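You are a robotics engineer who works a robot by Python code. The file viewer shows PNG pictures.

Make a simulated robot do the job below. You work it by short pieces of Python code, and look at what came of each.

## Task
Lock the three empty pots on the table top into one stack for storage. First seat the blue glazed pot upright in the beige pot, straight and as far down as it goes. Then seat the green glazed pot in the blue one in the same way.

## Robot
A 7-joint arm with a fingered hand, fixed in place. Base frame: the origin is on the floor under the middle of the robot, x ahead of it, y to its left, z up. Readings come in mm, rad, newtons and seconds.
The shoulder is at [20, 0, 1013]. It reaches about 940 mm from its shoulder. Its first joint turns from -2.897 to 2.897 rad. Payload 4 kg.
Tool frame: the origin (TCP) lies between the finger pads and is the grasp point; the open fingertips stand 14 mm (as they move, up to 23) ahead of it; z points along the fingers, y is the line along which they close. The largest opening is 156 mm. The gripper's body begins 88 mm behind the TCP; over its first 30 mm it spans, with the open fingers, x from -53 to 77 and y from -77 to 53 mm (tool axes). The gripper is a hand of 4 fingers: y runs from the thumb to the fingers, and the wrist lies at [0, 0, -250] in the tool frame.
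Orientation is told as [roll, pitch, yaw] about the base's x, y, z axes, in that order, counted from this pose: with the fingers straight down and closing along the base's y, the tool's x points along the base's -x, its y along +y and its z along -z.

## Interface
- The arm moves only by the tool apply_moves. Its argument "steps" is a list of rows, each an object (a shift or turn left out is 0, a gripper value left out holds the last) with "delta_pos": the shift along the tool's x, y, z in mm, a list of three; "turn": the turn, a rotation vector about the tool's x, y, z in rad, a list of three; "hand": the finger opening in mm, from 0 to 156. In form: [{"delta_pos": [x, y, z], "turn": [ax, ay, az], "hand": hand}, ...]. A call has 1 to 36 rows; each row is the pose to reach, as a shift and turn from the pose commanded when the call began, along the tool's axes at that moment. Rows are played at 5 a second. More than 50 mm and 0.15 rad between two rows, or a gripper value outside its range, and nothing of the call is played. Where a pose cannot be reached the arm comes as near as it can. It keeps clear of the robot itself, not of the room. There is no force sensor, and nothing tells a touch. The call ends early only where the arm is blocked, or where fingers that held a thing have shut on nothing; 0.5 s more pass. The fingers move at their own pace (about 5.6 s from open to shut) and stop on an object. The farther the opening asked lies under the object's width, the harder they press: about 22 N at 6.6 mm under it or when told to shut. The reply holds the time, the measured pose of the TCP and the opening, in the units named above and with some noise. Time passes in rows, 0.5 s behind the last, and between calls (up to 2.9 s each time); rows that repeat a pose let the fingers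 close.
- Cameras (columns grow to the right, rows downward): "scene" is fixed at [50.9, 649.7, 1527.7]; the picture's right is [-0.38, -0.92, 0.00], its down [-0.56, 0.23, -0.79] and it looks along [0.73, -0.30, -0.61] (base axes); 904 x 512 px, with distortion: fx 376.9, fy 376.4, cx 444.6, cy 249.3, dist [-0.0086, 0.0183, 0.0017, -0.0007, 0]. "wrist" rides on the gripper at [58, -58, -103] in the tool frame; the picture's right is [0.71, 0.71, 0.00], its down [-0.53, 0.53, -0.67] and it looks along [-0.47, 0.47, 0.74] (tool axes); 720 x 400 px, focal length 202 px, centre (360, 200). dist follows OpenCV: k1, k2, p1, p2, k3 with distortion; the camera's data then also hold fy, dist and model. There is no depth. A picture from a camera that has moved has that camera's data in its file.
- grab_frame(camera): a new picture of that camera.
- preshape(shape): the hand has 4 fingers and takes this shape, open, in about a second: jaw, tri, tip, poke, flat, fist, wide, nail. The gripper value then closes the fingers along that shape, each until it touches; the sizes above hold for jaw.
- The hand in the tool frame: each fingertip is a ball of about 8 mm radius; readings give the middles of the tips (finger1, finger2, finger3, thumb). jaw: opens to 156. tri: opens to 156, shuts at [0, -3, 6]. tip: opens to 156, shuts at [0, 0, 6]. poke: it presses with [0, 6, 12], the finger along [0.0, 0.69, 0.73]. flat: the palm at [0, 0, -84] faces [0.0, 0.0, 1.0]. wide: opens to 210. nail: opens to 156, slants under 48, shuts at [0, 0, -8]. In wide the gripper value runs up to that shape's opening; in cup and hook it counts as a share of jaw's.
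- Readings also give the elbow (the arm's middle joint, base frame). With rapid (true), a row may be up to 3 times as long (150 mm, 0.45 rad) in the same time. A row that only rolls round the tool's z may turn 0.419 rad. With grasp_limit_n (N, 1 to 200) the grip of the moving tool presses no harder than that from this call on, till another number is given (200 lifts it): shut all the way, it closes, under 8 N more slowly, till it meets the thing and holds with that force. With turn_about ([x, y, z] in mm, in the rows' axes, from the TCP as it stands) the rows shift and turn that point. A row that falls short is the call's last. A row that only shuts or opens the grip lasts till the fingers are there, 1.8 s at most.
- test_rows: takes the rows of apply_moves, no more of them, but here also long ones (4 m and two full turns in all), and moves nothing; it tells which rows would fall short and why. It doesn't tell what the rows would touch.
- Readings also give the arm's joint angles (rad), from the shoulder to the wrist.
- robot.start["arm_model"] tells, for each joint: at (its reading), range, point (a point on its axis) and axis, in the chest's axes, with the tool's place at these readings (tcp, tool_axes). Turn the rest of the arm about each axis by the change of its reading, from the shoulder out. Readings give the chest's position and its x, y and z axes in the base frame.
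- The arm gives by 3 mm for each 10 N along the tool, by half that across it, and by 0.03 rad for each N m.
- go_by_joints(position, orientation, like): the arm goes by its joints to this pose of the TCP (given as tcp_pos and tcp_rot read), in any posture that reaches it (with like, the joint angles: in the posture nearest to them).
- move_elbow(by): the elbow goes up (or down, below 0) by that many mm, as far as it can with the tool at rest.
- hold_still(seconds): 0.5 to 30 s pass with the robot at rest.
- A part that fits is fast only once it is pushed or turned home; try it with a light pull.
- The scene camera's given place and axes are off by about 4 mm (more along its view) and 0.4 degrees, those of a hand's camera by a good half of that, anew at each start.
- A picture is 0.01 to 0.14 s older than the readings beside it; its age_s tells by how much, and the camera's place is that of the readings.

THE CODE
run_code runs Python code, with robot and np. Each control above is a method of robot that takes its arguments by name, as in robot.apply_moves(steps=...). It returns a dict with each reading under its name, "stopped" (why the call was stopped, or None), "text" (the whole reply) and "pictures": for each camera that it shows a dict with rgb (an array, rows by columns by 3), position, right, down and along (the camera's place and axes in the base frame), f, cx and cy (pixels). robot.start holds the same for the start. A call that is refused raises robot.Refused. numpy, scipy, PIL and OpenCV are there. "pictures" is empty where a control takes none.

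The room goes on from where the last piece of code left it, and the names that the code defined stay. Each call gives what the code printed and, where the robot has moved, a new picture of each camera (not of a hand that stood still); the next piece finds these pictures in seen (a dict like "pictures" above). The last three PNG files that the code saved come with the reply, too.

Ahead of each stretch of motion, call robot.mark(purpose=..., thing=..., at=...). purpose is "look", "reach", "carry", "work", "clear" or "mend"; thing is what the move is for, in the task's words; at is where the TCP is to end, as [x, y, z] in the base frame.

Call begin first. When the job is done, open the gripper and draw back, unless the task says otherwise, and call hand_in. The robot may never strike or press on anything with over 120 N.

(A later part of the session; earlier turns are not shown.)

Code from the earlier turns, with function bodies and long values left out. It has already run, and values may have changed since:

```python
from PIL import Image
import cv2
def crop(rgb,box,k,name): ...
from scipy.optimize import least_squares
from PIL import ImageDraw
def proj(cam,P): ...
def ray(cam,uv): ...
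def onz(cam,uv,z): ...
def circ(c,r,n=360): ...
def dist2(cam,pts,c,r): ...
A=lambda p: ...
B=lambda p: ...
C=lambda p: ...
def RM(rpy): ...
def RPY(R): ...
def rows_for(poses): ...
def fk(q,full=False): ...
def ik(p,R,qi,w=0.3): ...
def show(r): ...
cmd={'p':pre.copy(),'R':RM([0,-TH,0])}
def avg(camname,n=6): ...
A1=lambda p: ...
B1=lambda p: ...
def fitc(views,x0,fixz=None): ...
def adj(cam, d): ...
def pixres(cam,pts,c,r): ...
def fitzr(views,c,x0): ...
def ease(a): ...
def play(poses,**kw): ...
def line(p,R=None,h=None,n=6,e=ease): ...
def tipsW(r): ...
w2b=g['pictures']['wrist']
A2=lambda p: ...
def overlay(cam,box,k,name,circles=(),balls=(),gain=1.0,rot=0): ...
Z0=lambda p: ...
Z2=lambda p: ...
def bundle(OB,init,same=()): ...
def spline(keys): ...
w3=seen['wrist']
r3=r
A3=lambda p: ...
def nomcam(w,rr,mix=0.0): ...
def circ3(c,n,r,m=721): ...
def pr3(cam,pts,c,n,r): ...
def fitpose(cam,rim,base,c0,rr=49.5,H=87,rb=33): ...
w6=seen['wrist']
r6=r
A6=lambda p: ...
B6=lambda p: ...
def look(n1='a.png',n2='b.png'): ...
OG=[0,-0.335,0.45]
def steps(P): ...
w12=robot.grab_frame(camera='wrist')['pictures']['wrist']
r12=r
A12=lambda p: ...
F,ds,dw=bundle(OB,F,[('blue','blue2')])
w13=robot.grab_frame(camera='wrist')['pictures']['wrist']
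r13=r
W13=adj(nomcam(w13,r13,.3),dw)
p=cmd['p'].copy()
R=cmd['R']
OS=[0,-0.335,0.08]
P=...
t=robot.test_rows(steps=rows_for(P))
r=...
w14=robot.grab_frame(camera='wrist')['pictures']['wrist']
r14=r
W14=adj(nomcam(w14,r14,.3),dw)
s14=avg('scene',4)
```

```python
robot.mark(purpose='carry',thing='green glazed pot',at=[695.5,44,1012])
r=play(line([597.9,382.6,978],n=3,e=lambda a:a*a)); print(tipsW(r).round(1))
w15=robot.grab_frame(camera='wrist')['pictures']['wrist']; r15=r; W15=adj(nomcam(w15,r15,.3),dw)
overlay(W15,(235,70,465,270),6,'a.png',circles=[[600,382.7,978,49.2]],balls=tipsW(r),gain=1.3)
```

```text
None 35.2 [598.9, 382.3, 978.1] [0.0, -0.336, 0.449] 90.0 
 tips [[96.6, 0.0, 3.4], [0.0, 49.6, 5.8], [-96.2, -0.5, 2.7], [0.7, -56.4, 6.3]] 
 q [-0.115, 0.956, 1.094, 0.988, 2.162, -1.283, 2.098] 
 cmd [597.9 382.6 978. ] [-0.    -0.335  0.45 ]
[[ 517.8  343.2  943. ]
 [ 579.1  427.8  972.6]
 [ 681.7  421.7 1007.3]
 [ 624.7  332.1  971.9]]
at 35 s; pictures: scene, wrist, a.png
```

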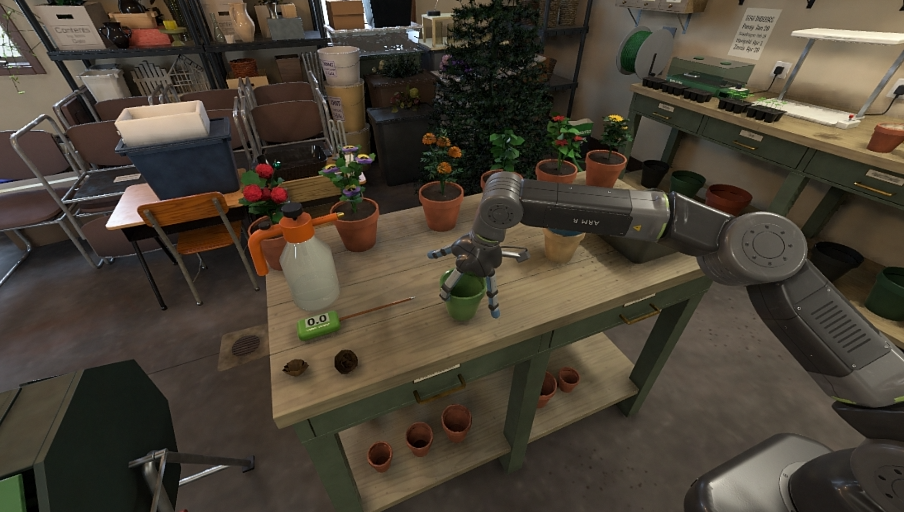

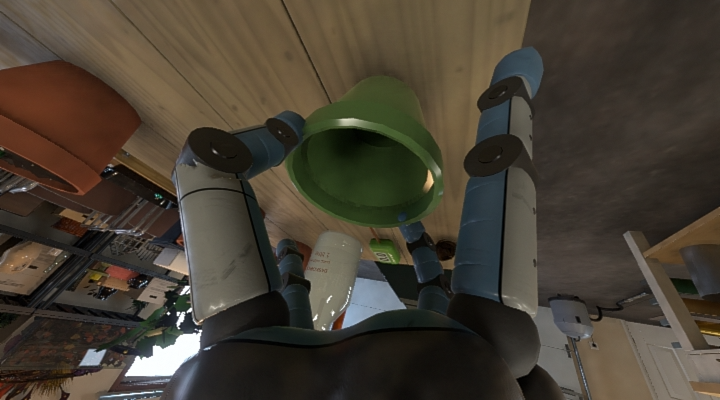

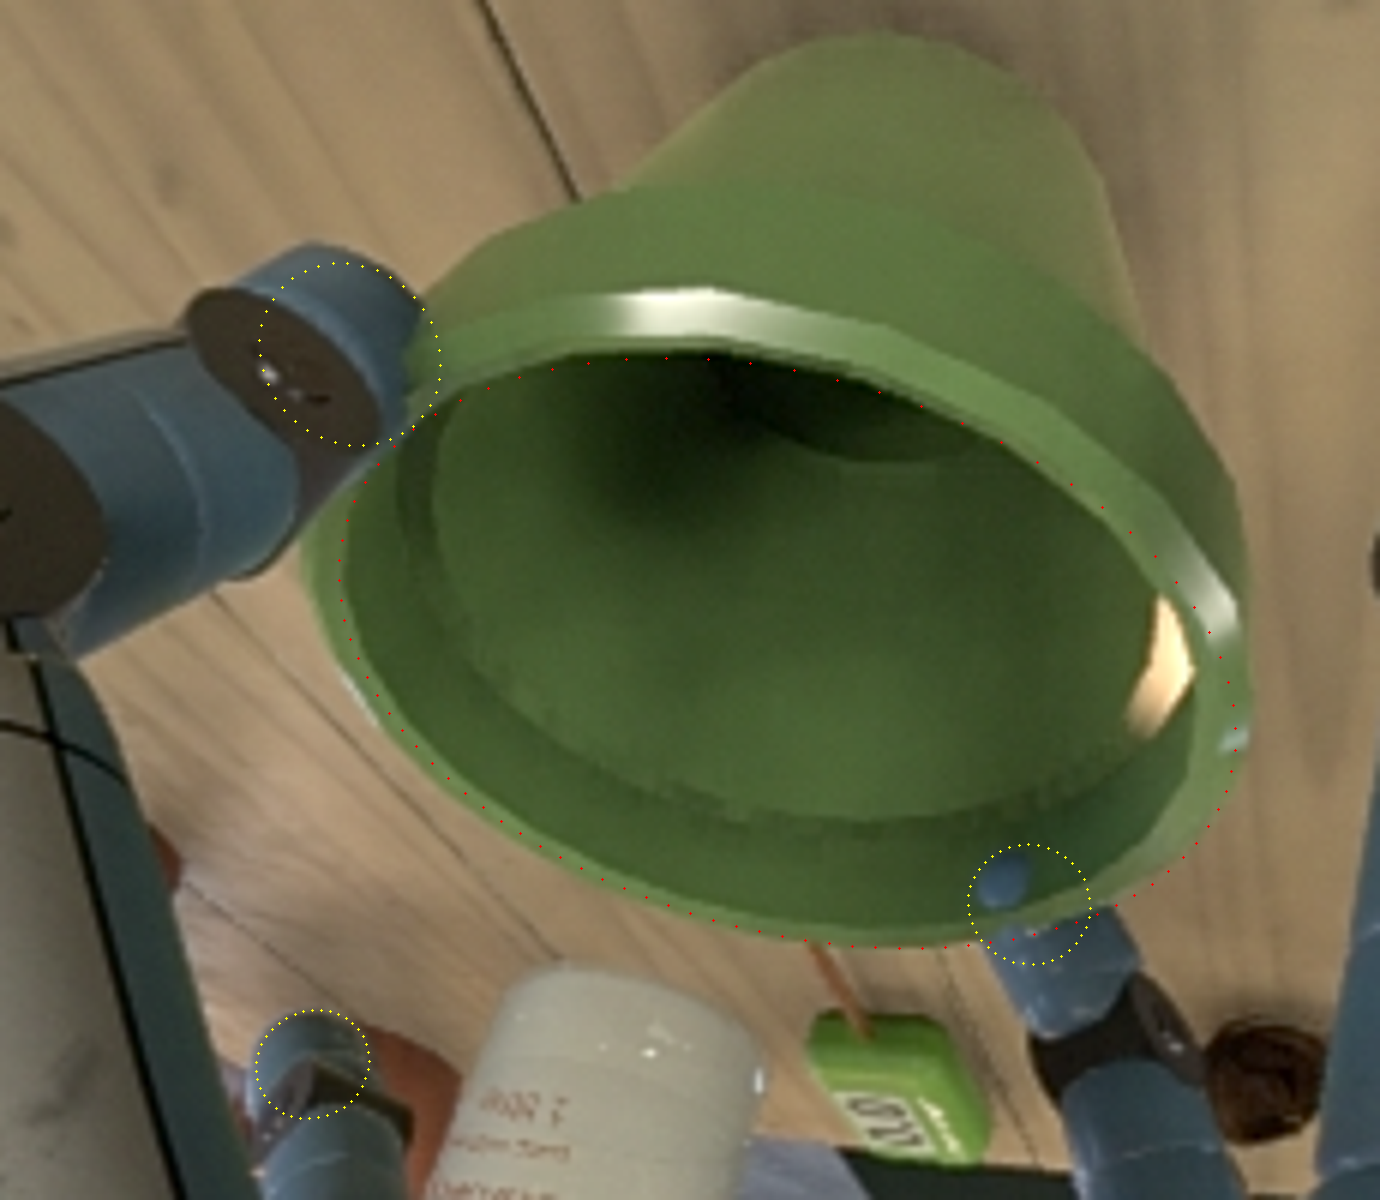

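```python
g15=A3([(322,555),(335,500),(470,368),(580,326),(710,317),(890,355),(1040,435),(1165,550),(1218,700),(1200,810),(1120,888),(990,934),(870,940),(710,920),(580,872),(460,792),(378,712),(340,640)])
g15b=A3([(740,86),(810,44),(880,32),(960,47),(1030,87),(1085,150)])
g13=A3([(334,560),(365,455),(470,378),(590,343),(715,341),(895,380),(1045,458),(1170,570),(1224,715),(1205,820),(1125,895),(1000,938),(880,943),(720,923),(590,876),(470,796),(388,716),(350,645)])
g13b=A3([(750,93),(820,53),(890,42),(965,57),(1035,97),(1088,160)])
print('standing',fitpose(adj(nomcam(w13,r13),dw),g13,g13b,[600,383,965]),r13['tcp_pos'])
fp=fitpose(adj(nomcam(w15,r15),dw),g15,g15b,[600,383,978]); print('held',fp,r15['tcp_pos'])
R15=RM(r15['tcp_rot']); goff=R15.T@(fp[0][:3]-r15['tcp_pos']); gn=R15.T@np.array([fp[0][3],fp[0][4],1])
print(RM(OS)@goff,RM(OS)@gn)
tgt=np.array([695.3,42.8,0])-RM(OS)@goff
P=spline([(4,[603,350,1060],[0,-0.335,0.42],None),(10,[660,160,1106],[0,-0.335,0.2],None),(15,[tgt[0],tgt[1],1098],OS,None)])
print(steps(P))
r=play(P); print(tipsW(r).round(1))
w16=robot.grab_frame(camera='wrist')['pictures']['wrist']; r16=r; W16=adj(nomcam(w16,r16,.3),dw)
overlay(W16,(265,15,475,245),6,'a.png',circles=[[695.3,42.8,996.5,49.4]],gain=1.3)
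s16=avg('scene',3); overlay(adj(s16,ds),(520,150,620,275),8,'b.png',gain=1.1)
```

```text
standing (array([599.728, 382.859, 964.861,   0.   ,  -0.007]), np.float64(0.41)) [597.7, 382.9, 965.5]
held (array([600.858, 380.747, 977.417,  -0.011,  -0.009]), np.float64(0.79)) [598.9, 382.3, 978.1]
[ 1.26538213 -2.15473702 -0.68408948] [-0.01250891 -0.00434677  1.00001332]
[11. 26. 29. 23. 23. 33. 39. 41. 39. 32. 30. 32. 29. 21.  8.]
None 38.8 [694.6, 44.5, 1096.8] [0.002, -0.335, 0.085] 90.0 
 tips [[96.6, 0.0, 3.4], [0.0, 49.6, 5.8], [-96.2, -0.5, 2.7], [0.7, -56.4, 6.3]] 
 q [0.309, 0.873, 1.1, 0.695, 2.276, -1.518, 1.805] 
 cmd [ 694.   45. 1098.] [ 0.    -0.335  0.08 ]
[[ 604.8   36.9 1061.8]
 [ 692.3   94.1 1091.4]
 [ 786.1   51.8 1125.9]
 [ 700.8  -11.6 1090.5]]
at 39 s; pictures: scene, wrist, a.png, b.png
```

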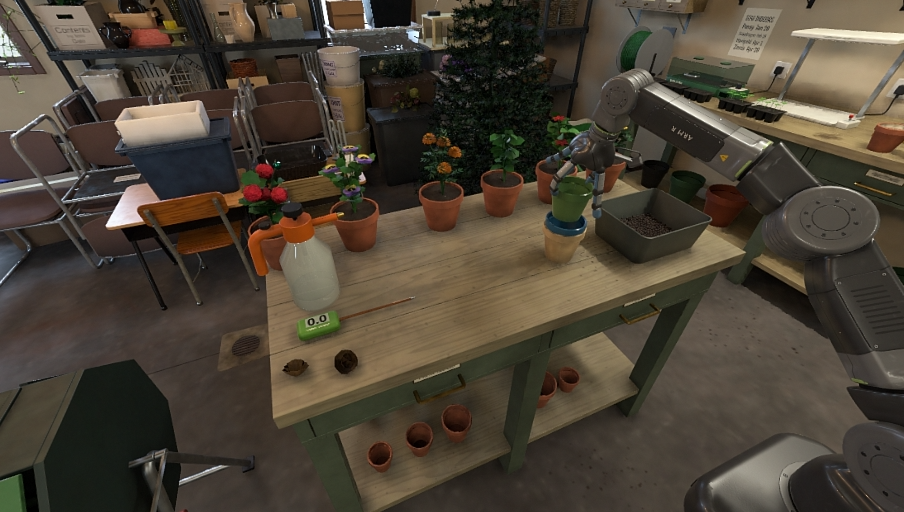

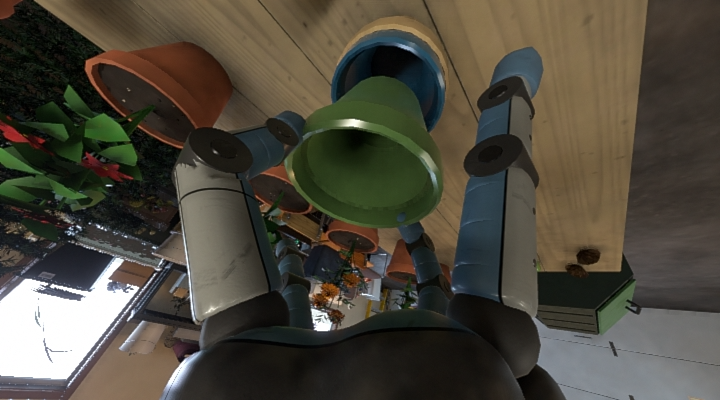

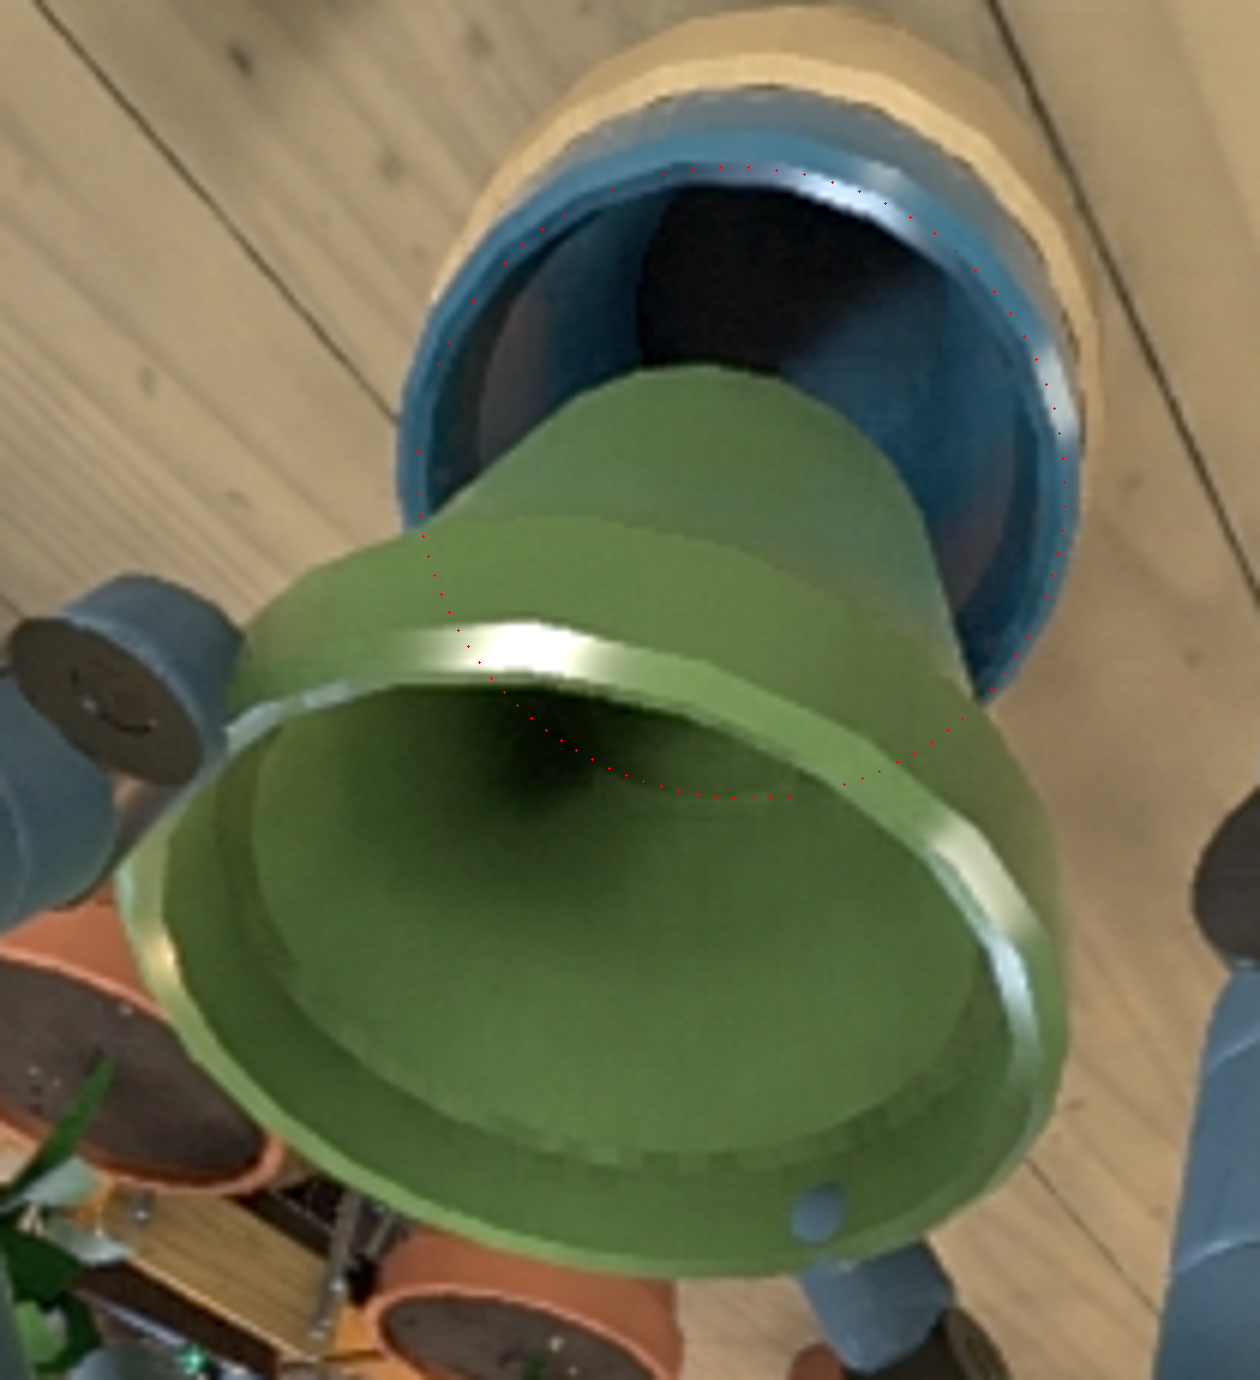

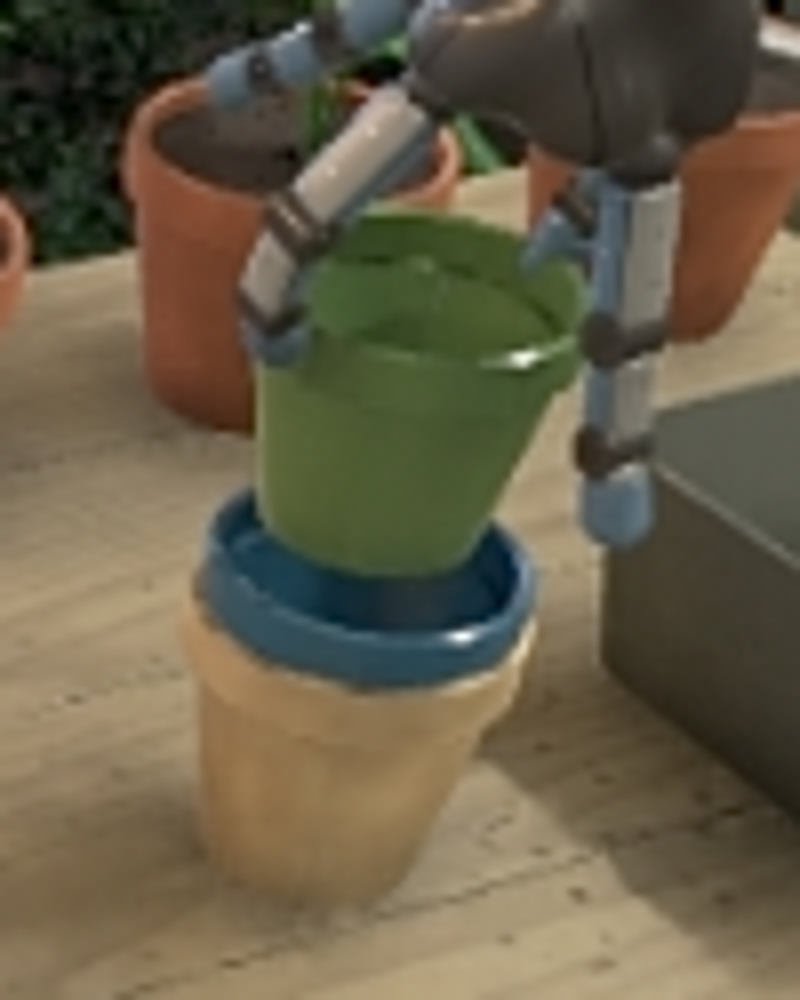

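```python
A16=lambda p:np.array(p)/6+[265,15]
b16=A16([(413,470),(428,365),(480,275),(570,200),(670,163),(780,163),(880,192),(970,260),(1035,355),(1060,470),(1050,585),(1005,675)])
f=fitc([(W16,b16,1)],[695,43,996.5,49.4],996.5); print(f)
held=np.array(r16['tcp_pos'])+RM(r16['tcp_rot'])@goff; print(held)
OS2=[0,-0.327,0.08]
c=(f[0][:2]+[695.3,42.8])/2; tgt=c-(RM(OS2)@goff)[:2]; print(tgt)
r=play(line([tgt[0],tgt[1],1022],R=RM(OS2),n=9))
w17,s17=look(); r17=r
```

```text
(array([695.6,  42.2, 996.5,  50. ]), np.float64(0.26))
[ 695.87744186   42.35374779 1096.11166452]
[694.19010776  44.65517715]
None 41.0 [693.6, 44.7, 1033.7] [0.003, -0.341, 0.081] 89.8 
 tips [[96.6, 0.0, 3.4], [-3.6, 49.3, 5.2], [-96.2, -0.5, 2.7], [0.0, -57.2, 5.9]] 
 q [0.447, 0.881, 1.143, 0.972, 2.251, -1.342, 1.904] 
 cmd [ 694.2   44.7 1022. ] [ 0.    -0.327  0.08 ]
at 41 s; pictures: scene, wrist, a.png, b.png
```

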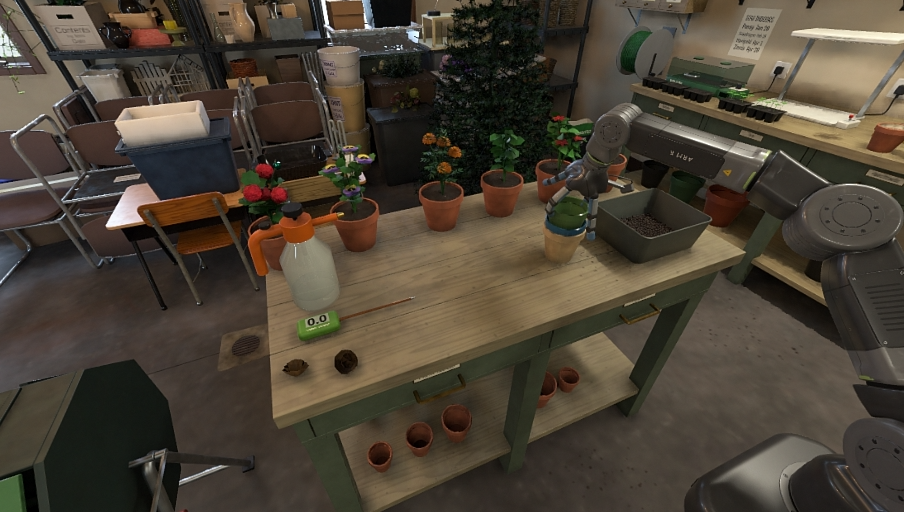

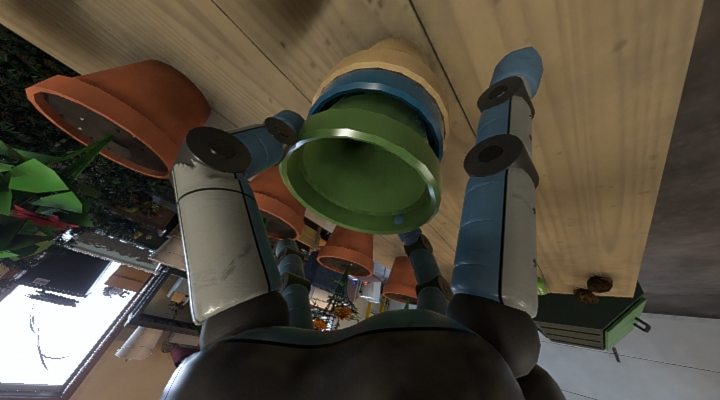

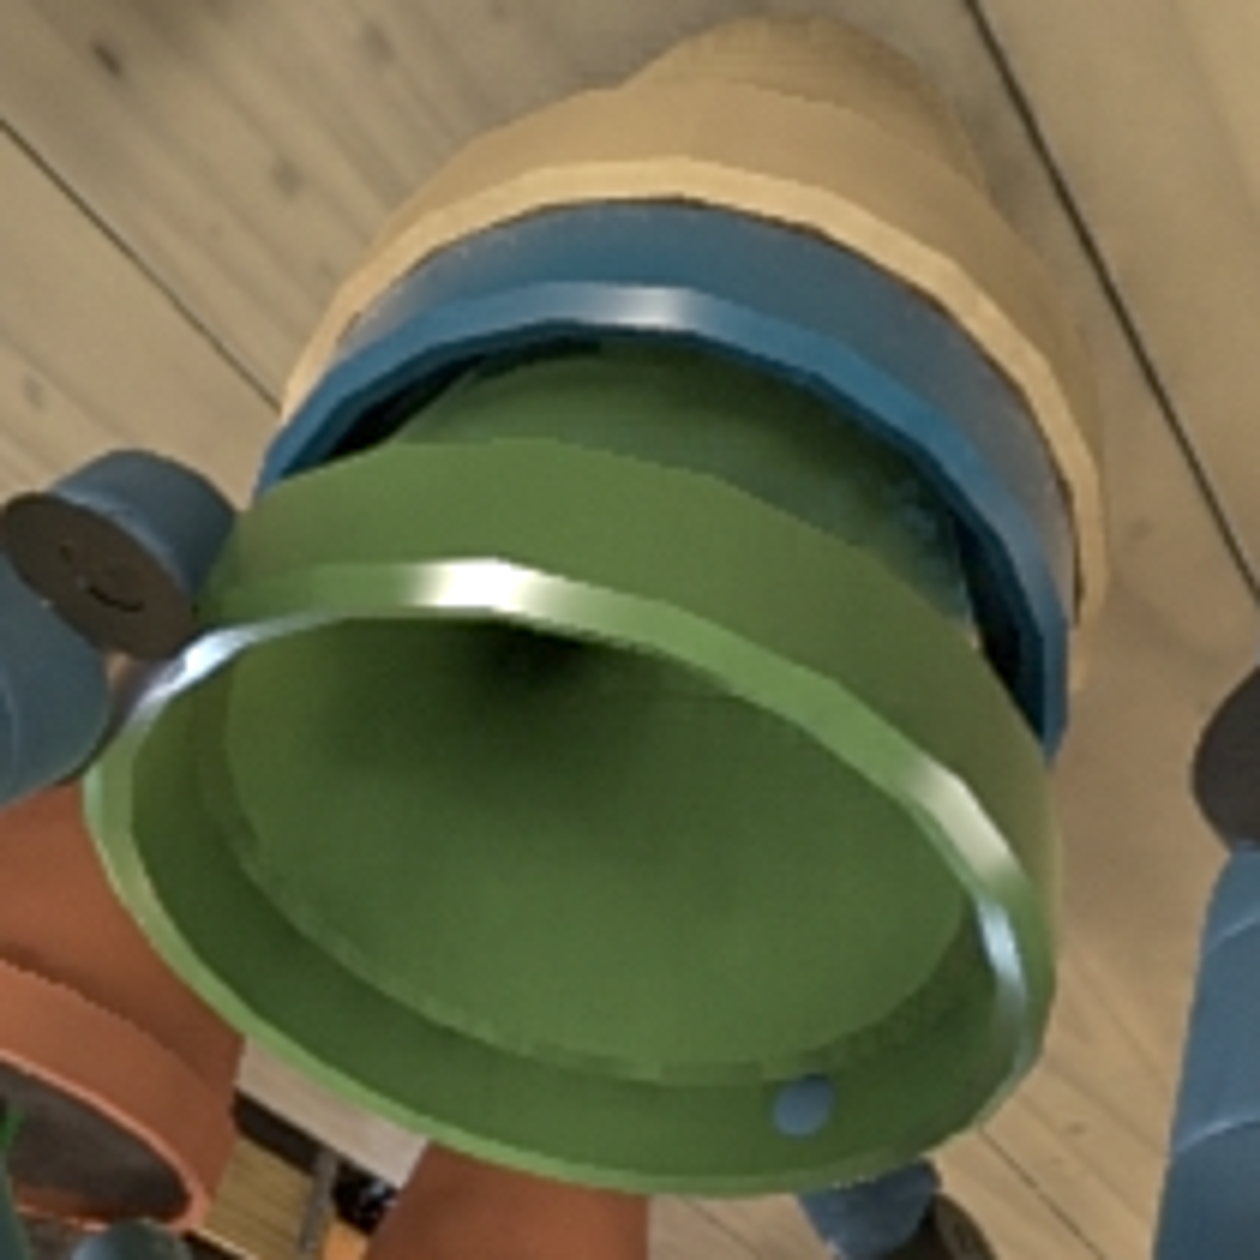

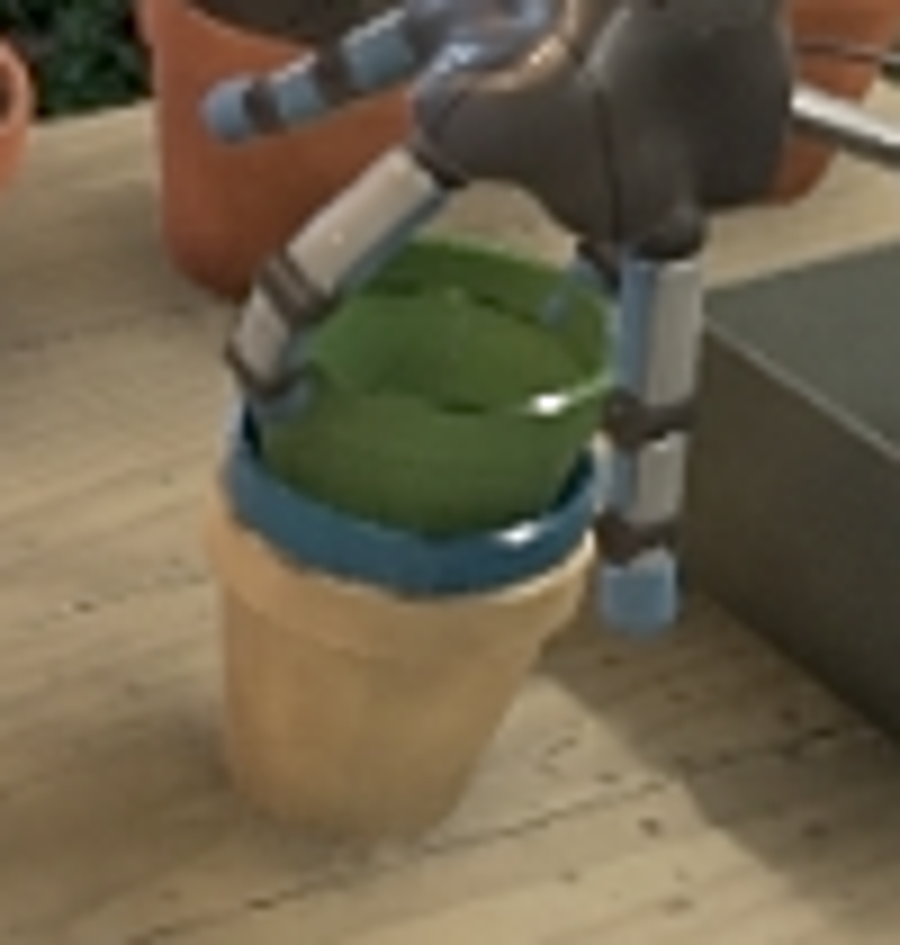

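```python
W17=adj(nomcam(w17,r17,.3),dw)
g17=A6([(108,800),(135,715),(235,635),(360,594),(495,586),(660,625),(820,708),(950,803),(1015,930),(1022,1035),(960,1122),(850,1170),(720,1187),(560,1170),(400,1122),(270,1048),(170,952),(122,870)])
print('green',fitpose(W17,g17,None,[695,43,1035]))
print('standing bias',fitpose(adj(nomcam(w13,r13),dw),g13,None,[600,383,965]))
b17=A6([(272,470),(340,400),(440,342),(560,316),(690,323),(820,368),(930,447),(1010,550),(1052,660)])
print('blue',fitc([(W17,b17,1)],[695,43,996.5,49.4],996.5),fitpose(W17,b17,None,[695,43,996.5]))
def silh(cam,pts,c):
    # nearest approach of each ray to the upright axis -> (z, r)
    d=ray(cam,pts); p=np.array(cam['position']); t=-((p[:2]-c[:2])@d[:,:2].T)/np.sum(d[:,:2]**2,1)
    Q=p+d*t[:,None]; return d,p
def conefit(views,z0=877.5):
    def res(x):
        o=[]
        for cam,pts,c in views:
            d=ray(cam,pts); p=np.array(cam['position']); t=np.linspace(50,600,5000)
            for di in d:
                Q=p+t[:,None]*di; o.append(np.min(np.linalg.norm(Q[:,:2]-c,axis=1)-(x[0]+x[1]*(Q[:,2]-z0))))
        return o
    z=least_squares(res,[33,.18]); return z.x.round(3),np.round(z.fun,1)
W13=adj(nomcam(w13,r13),dw); W2=adj(w2b,dw); W6=adj(nomcam(w6,r6,.3),dw); W12=adj(nomcam(w12,r12,.3),dw); W3=adj(nomcam(w3,r3),dw)
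print('green cone',conefit([(W6,B6([(118,250),(122,480),(640,155),(930,450)]),np.array([600,382.7]))]))
print('green cone',conefit([(W13,A3([(630,195),(740,102),(1115,225),(1155,360)]),np.array([599.7,382.9]))]))
print('blue cone',conefit([(W2,A2([(505,305),(610,150),(928,215),(968,420)]),F['blue2'][:2])]))
gc=np.array([600.2,383.2])
print('green ledge inner',fitzr([(W12,A12([(345,600),(347,700),(380,800),(440,890),(560,975),(700,1020),(820,1024),(960,995),(1080,925),(1145,820),(1162,700)]))],gc,[948,42]))
print('green ledge outer',fitzr([(W12,A12([(303,600),(308,720),(350,830),(420,915),(550,1000),(700,1045),(820,1052),(1120,940),(1180,830)]))],gc,[950,45]))
print('green floor',fitzr([(W12,A12([(600,400),(625,500),(700,595),(830,632),(940,608),(1020,545)]))],gc,[885,30]))
print('blue ledge inner',fitzr([(W3,A3([(440,520),(465,630),(560,745),(700,815),(850,842),(1000,832),(1100,780)]))],[580.5,45],[948,42]))
```

```text
green (array([ 696.914,   42.704, 1038.319,   -0.012,   -0.013]), np.float64(0.6))
standing bias (array([599.969, 383.279, 964.559,  -0.001,  -0.017]), np.float64(0.33))
blue (array([697.8,  43.7, 996.5,  51.2]), np.float64(0.28)) (array([ 692.917,   40.149, 1014.123,   -0.213,   -0.2  ]), np.float64(0.06))
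green cone (array([32.336,  0.208]), array([ 0.4, -0.3, -0.3,  0.3]))
green cone (array([32.557,  0.217]), array([-0.1, -0.1,  0.2,  0.1]))
blue cone (array([32.825,  0.223]), array([-1.4, -1.3,  1.5,  1.1]))
green ledge inner (array([949.9,  42.7]), np.float64(0.57))
green ledge outer (array([951.6,  46.4]), np.float64(0.66))
green floor (array([887.9,  29. ]), np.float64(0.35))
blue ledge inner (array([950.7,  42.3]), np.float64(0.5))
at 41 s; pictures: none, as the robot has not moved
```

```python
wa=avg('wrist',8); Wa=adj(nomcam(wa,r17,.6),dw)
def rect(cam,c,z,name,R=62,k=9,gain=1.3):
    n=2*R*k; xs=(np.arange(n)+.5)/k-R; X,Y=np.meshgrid(xs,-xs)
    uv=proj(cam,np.stack([c[0]+X.ravel(),c[1]+Y.ravel(),np.full(n*n,z)],1)).reshape(n,n,2)-.5
    a=cv2.remap(np.asarray(cam['rgb'],np.float32),uv[...,0].astype(np.float32),uv[...,1].astype(np.float32),cv2.INTER_CUBIC)
    im=Image.fromarray((255*np.clip(a/255*gain,0,1)**.7).astype(np.uint8)); im.save(name)
def polar(cam,c,z,r0=38,r1=60,a0=110,a1=320,gain=1.3):
    ang=np.radians(np.arange(a0,a1,1/7)); rr=np.arange(r1,r0,-1/14); Aa,Rr=np.meshgrid(ang,rr)
    uv=proj(cam,np.stack([c[0]+(Rr*np.cos(Aa)).ravel(),c[1]+(Rr*np.sin(Aa)).ravel(),np.full(Aa.size,z)],1)).reshape(*Aa.shape,2)-.5
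    a=cv2.remap(np.asarray(cam['rgb'],np.float32),uv[...,0].astype(np.float32),uv[...,1].astype(np.float32),cv2.INTER_CUBIC)
    im=Image.fromarray((255*np.clip(a/255*gain,0,1)**.7).astype(np.uint8)); d=ImageDraw.Draw(im)
    for t in range(a0,a1,10): d.line([((t-a0)*7,0),((t-a0)*7,12)],fill='red'); d.text(((t-a0)*7+2,12),str(t),fill='white')
    return np.asarray(im)
Image.fromarray(np.vstack([polar(Wa,[696.7,42.6],1036.5),polar(Wa,[696.7,42.6],1023),polar(Wa,[695.6,42.4],995),polar(Wa,[695.3,42.1],980)])).save('a.png')
overlay(Wa,(295,60,455,180),9,'b.png',gain=2.2)
```

```text
at 41 s; pictures: a.png, b.png
```

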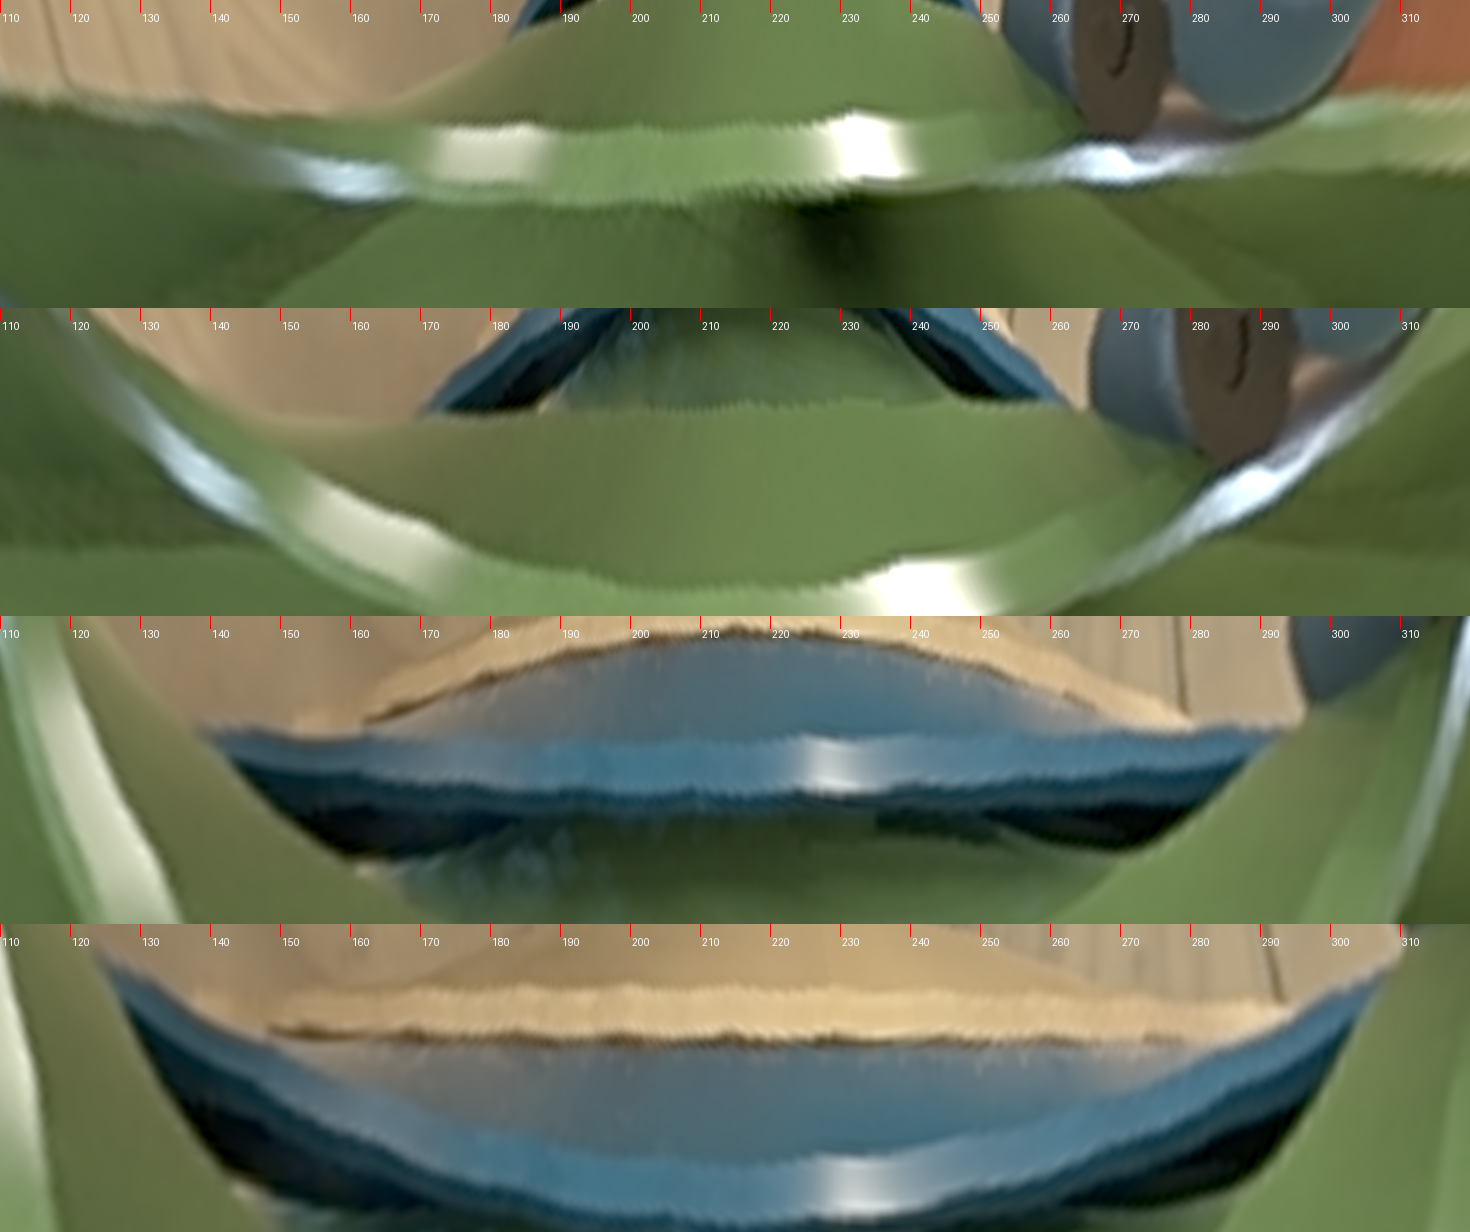

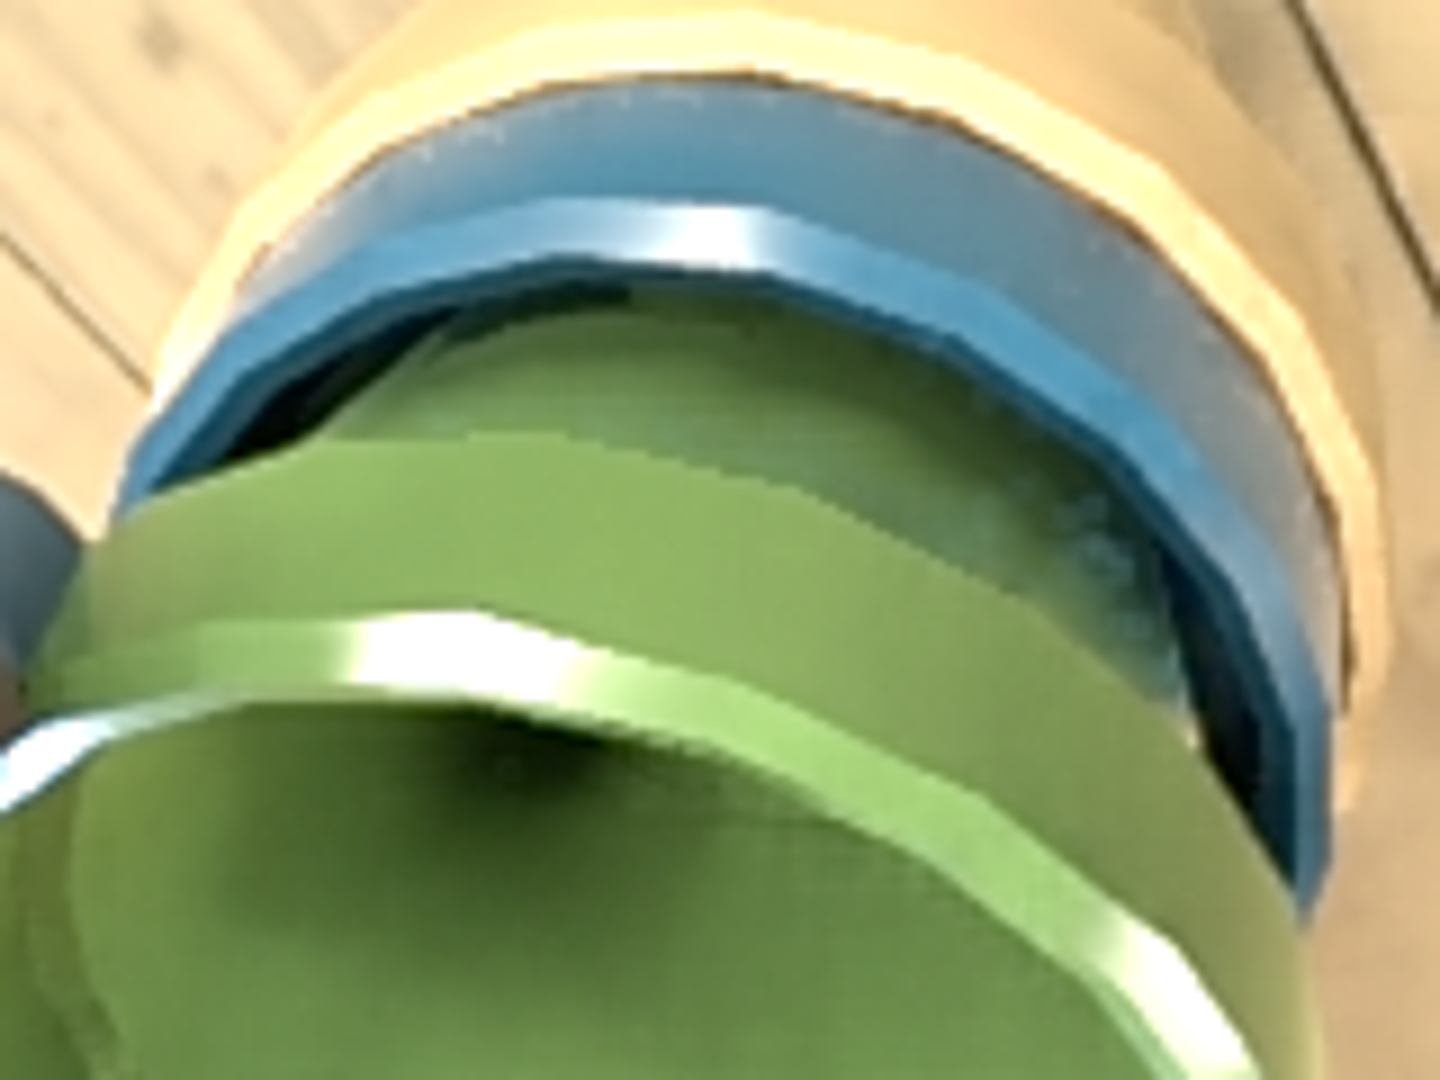

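```python
robot.mark(purpose='work',thing='green glazed pot',at=[694.2,44.7,1041.5])
r=play(line([694.2,44.7,1041.5],n=5))
w18,s18=look(); r18=r
```

```text
None 42.4 [693.9, 44.0, 1039.8] [0.001, -0.328, 0.082] 89.9 
 tips [[96.6, 0.0, 3.4], [-0.8, 49.9, 5.3], [-96.2, -0.5, 2.7], [0.0, -57.2, 5.9]] 
 q [0.422, 0.887, 1.138, 0.923, 2.253, -1.381, 1.888] 
 cmd [ 694.2   44.7 1041.5] [ 0.    -0.327  0.08 ]
at 42 s; pictures: scene, wrist, a.png, b.png
```

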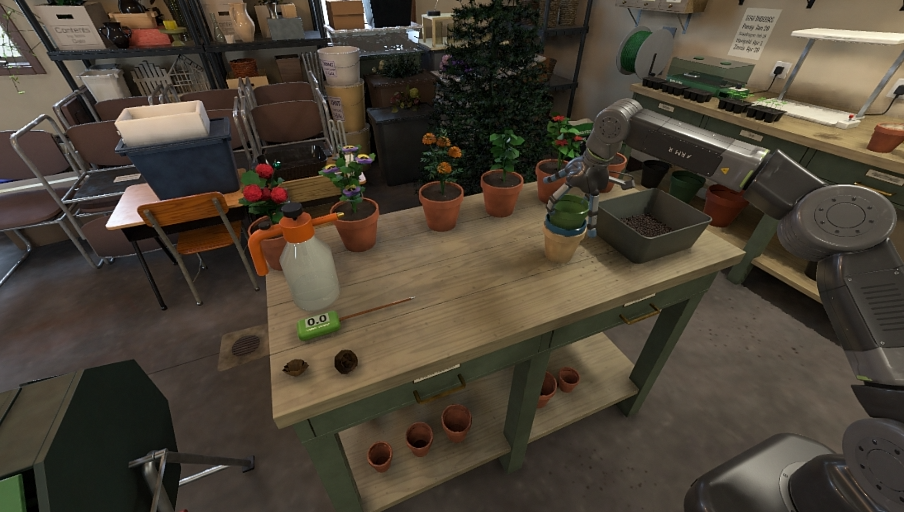

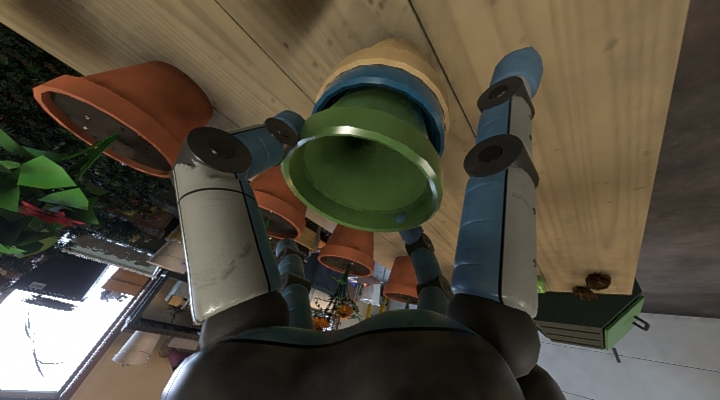

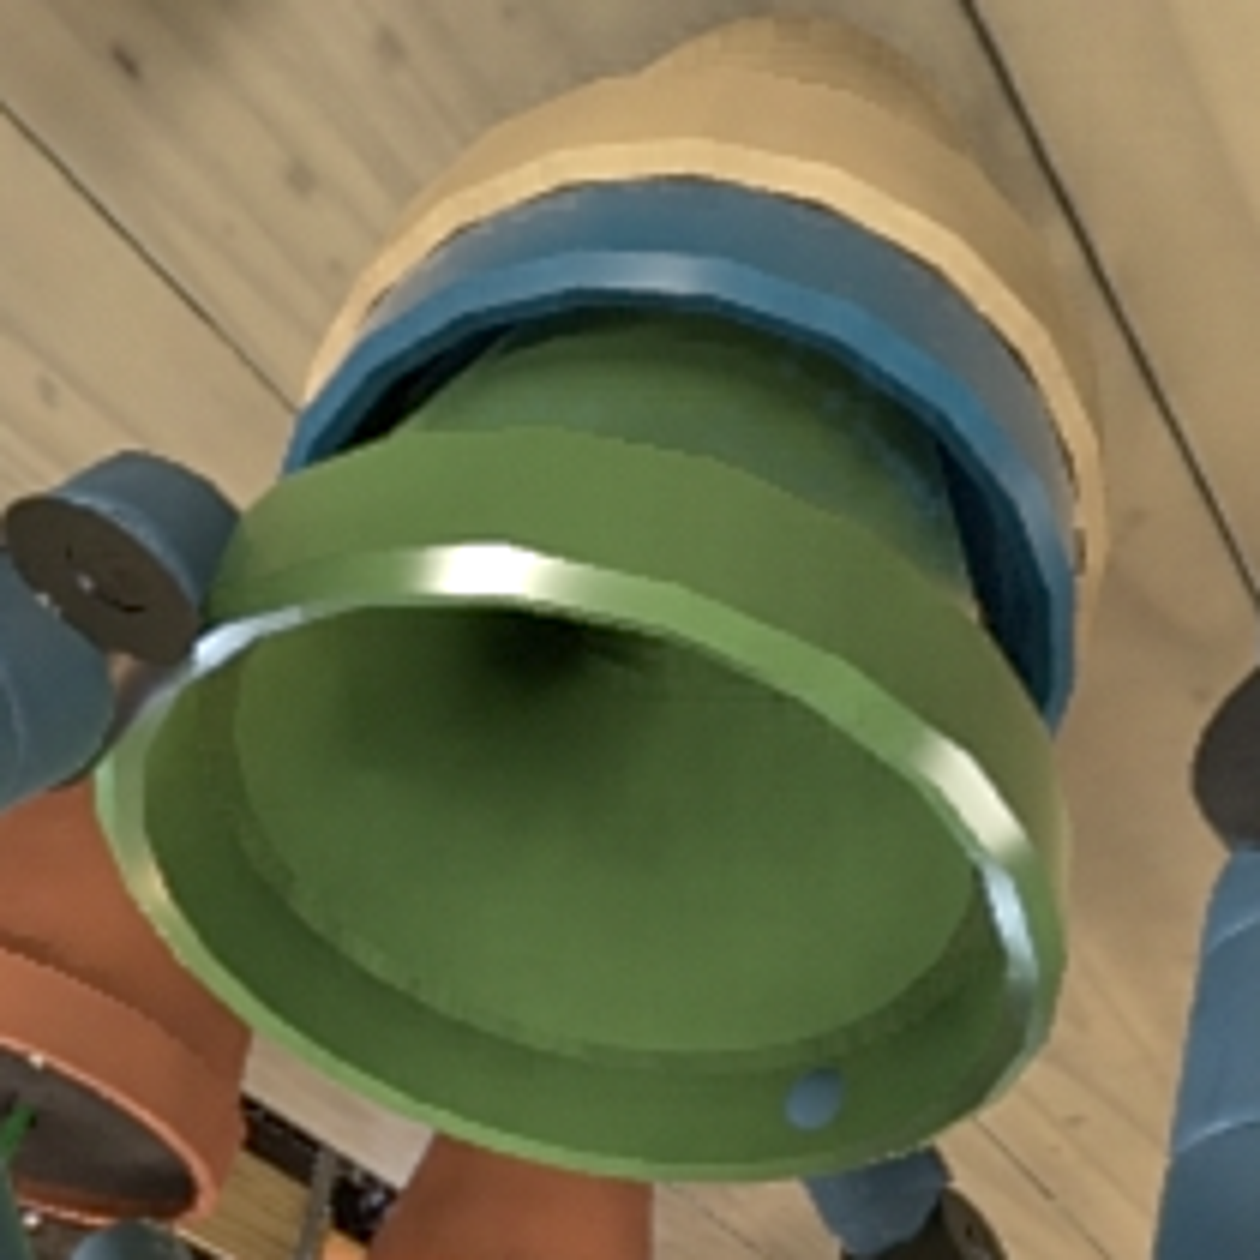

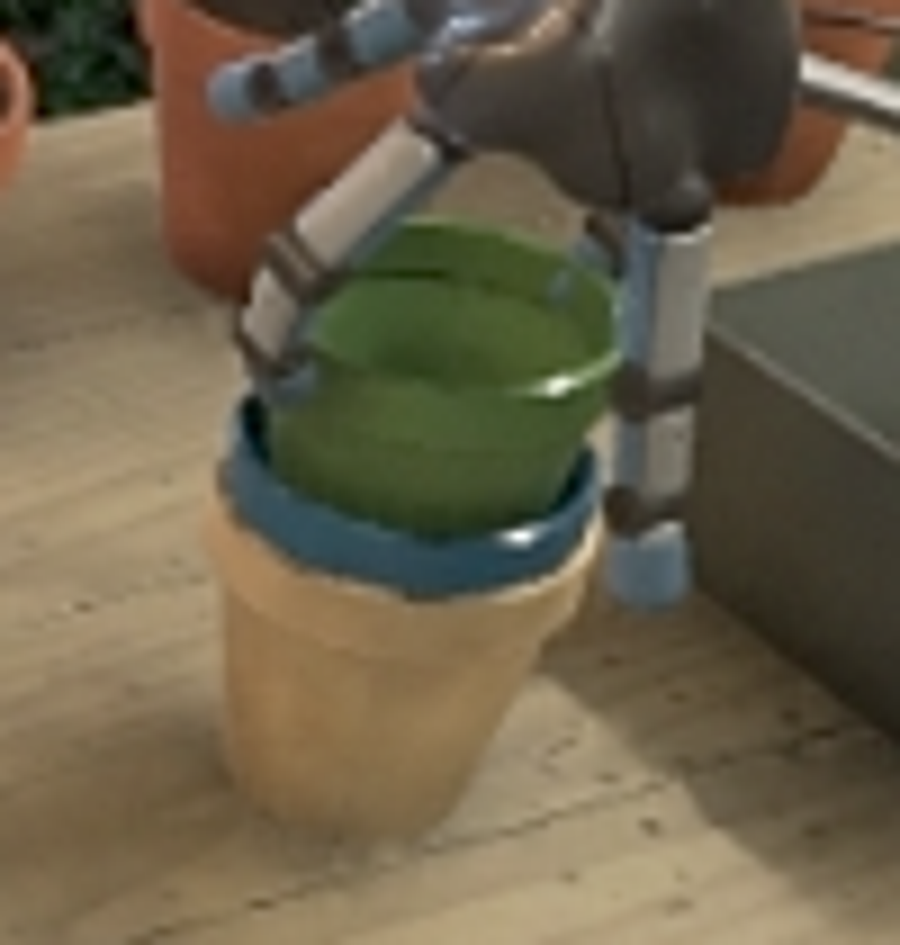

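```python
g18=A6([(120,790),(146,705),(245,624),(365,581),(505,571),(670,608),(828,690),(958,787),(1025,918),(1030,1022),(965,1108),(855,1156),(725,1173),(565,1157),(405,1109),(278,1036),(180,940),(133,860)])
fp=fitpose(adj(nomcam(w18,r18),dw),g18,None,[695,43,1042]); print(fp)
goff=RM(r18['tcp_rot']).T@(fp[0][:3]-r18['tcp_pos']); print(goff)
cen=np.array([696.2,42.6])
def at(z,yaw,pitch=-0.327):
    R=RM([0,pitch,yaw]); return (np.r_[cen-(R@goff)[:2],z],R,None)
zs=[1046,1049,1050,1049,1046,1041,1036,1031,1028]; ys=[.10,.18,.29,.39,.455,.465,.465,.465,.465]
P=[at(z,y) for z,y in zip(zs,ys)]
t=robot.test_rows(steps=rows_for(P)); print(t['text'])
if 'every row is in reach' in t['text']:
    robot.mark(purpose='work',thing='green glazed pot',at=P[-1][0].round(1).tolist())
    r=play(P); w19,s19=look(); r19=r
```

```text
(array([ 696.673,   42.278, 1042.908,    0.002,   -0.004]), np.float64(0.62))
[-3.48406312 -1.94124674 -2.09936711]
every row is in reach
fingertips at the last pose, as now bent (base frame): [[613.0, 3.0, 994.0], [673.0, 89.0, 1024.0], [775.0, 84.0, 1056.0], [720.0, -7.0, 1022.0]]
None 44.6 [693.0, 43.5, 1033.1] [0.0, -0.33, 0.468] 89.9 
 tips [[96.6, 0.0, 3.4], [-4.1, 49.9, 4.9], [-96.2, -0.5, 2.7], [0.0, -57.2, 5.9]] 
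 q [0.483, 0.948, 1.232, 0.911, 2.29, -1.388, 1.473] 
 cmd [ 693.    43.2 1028. ] [ 0.    -0.327  0.465]
at 45 s; pictures: scene, wrist, a.png, b.png
```

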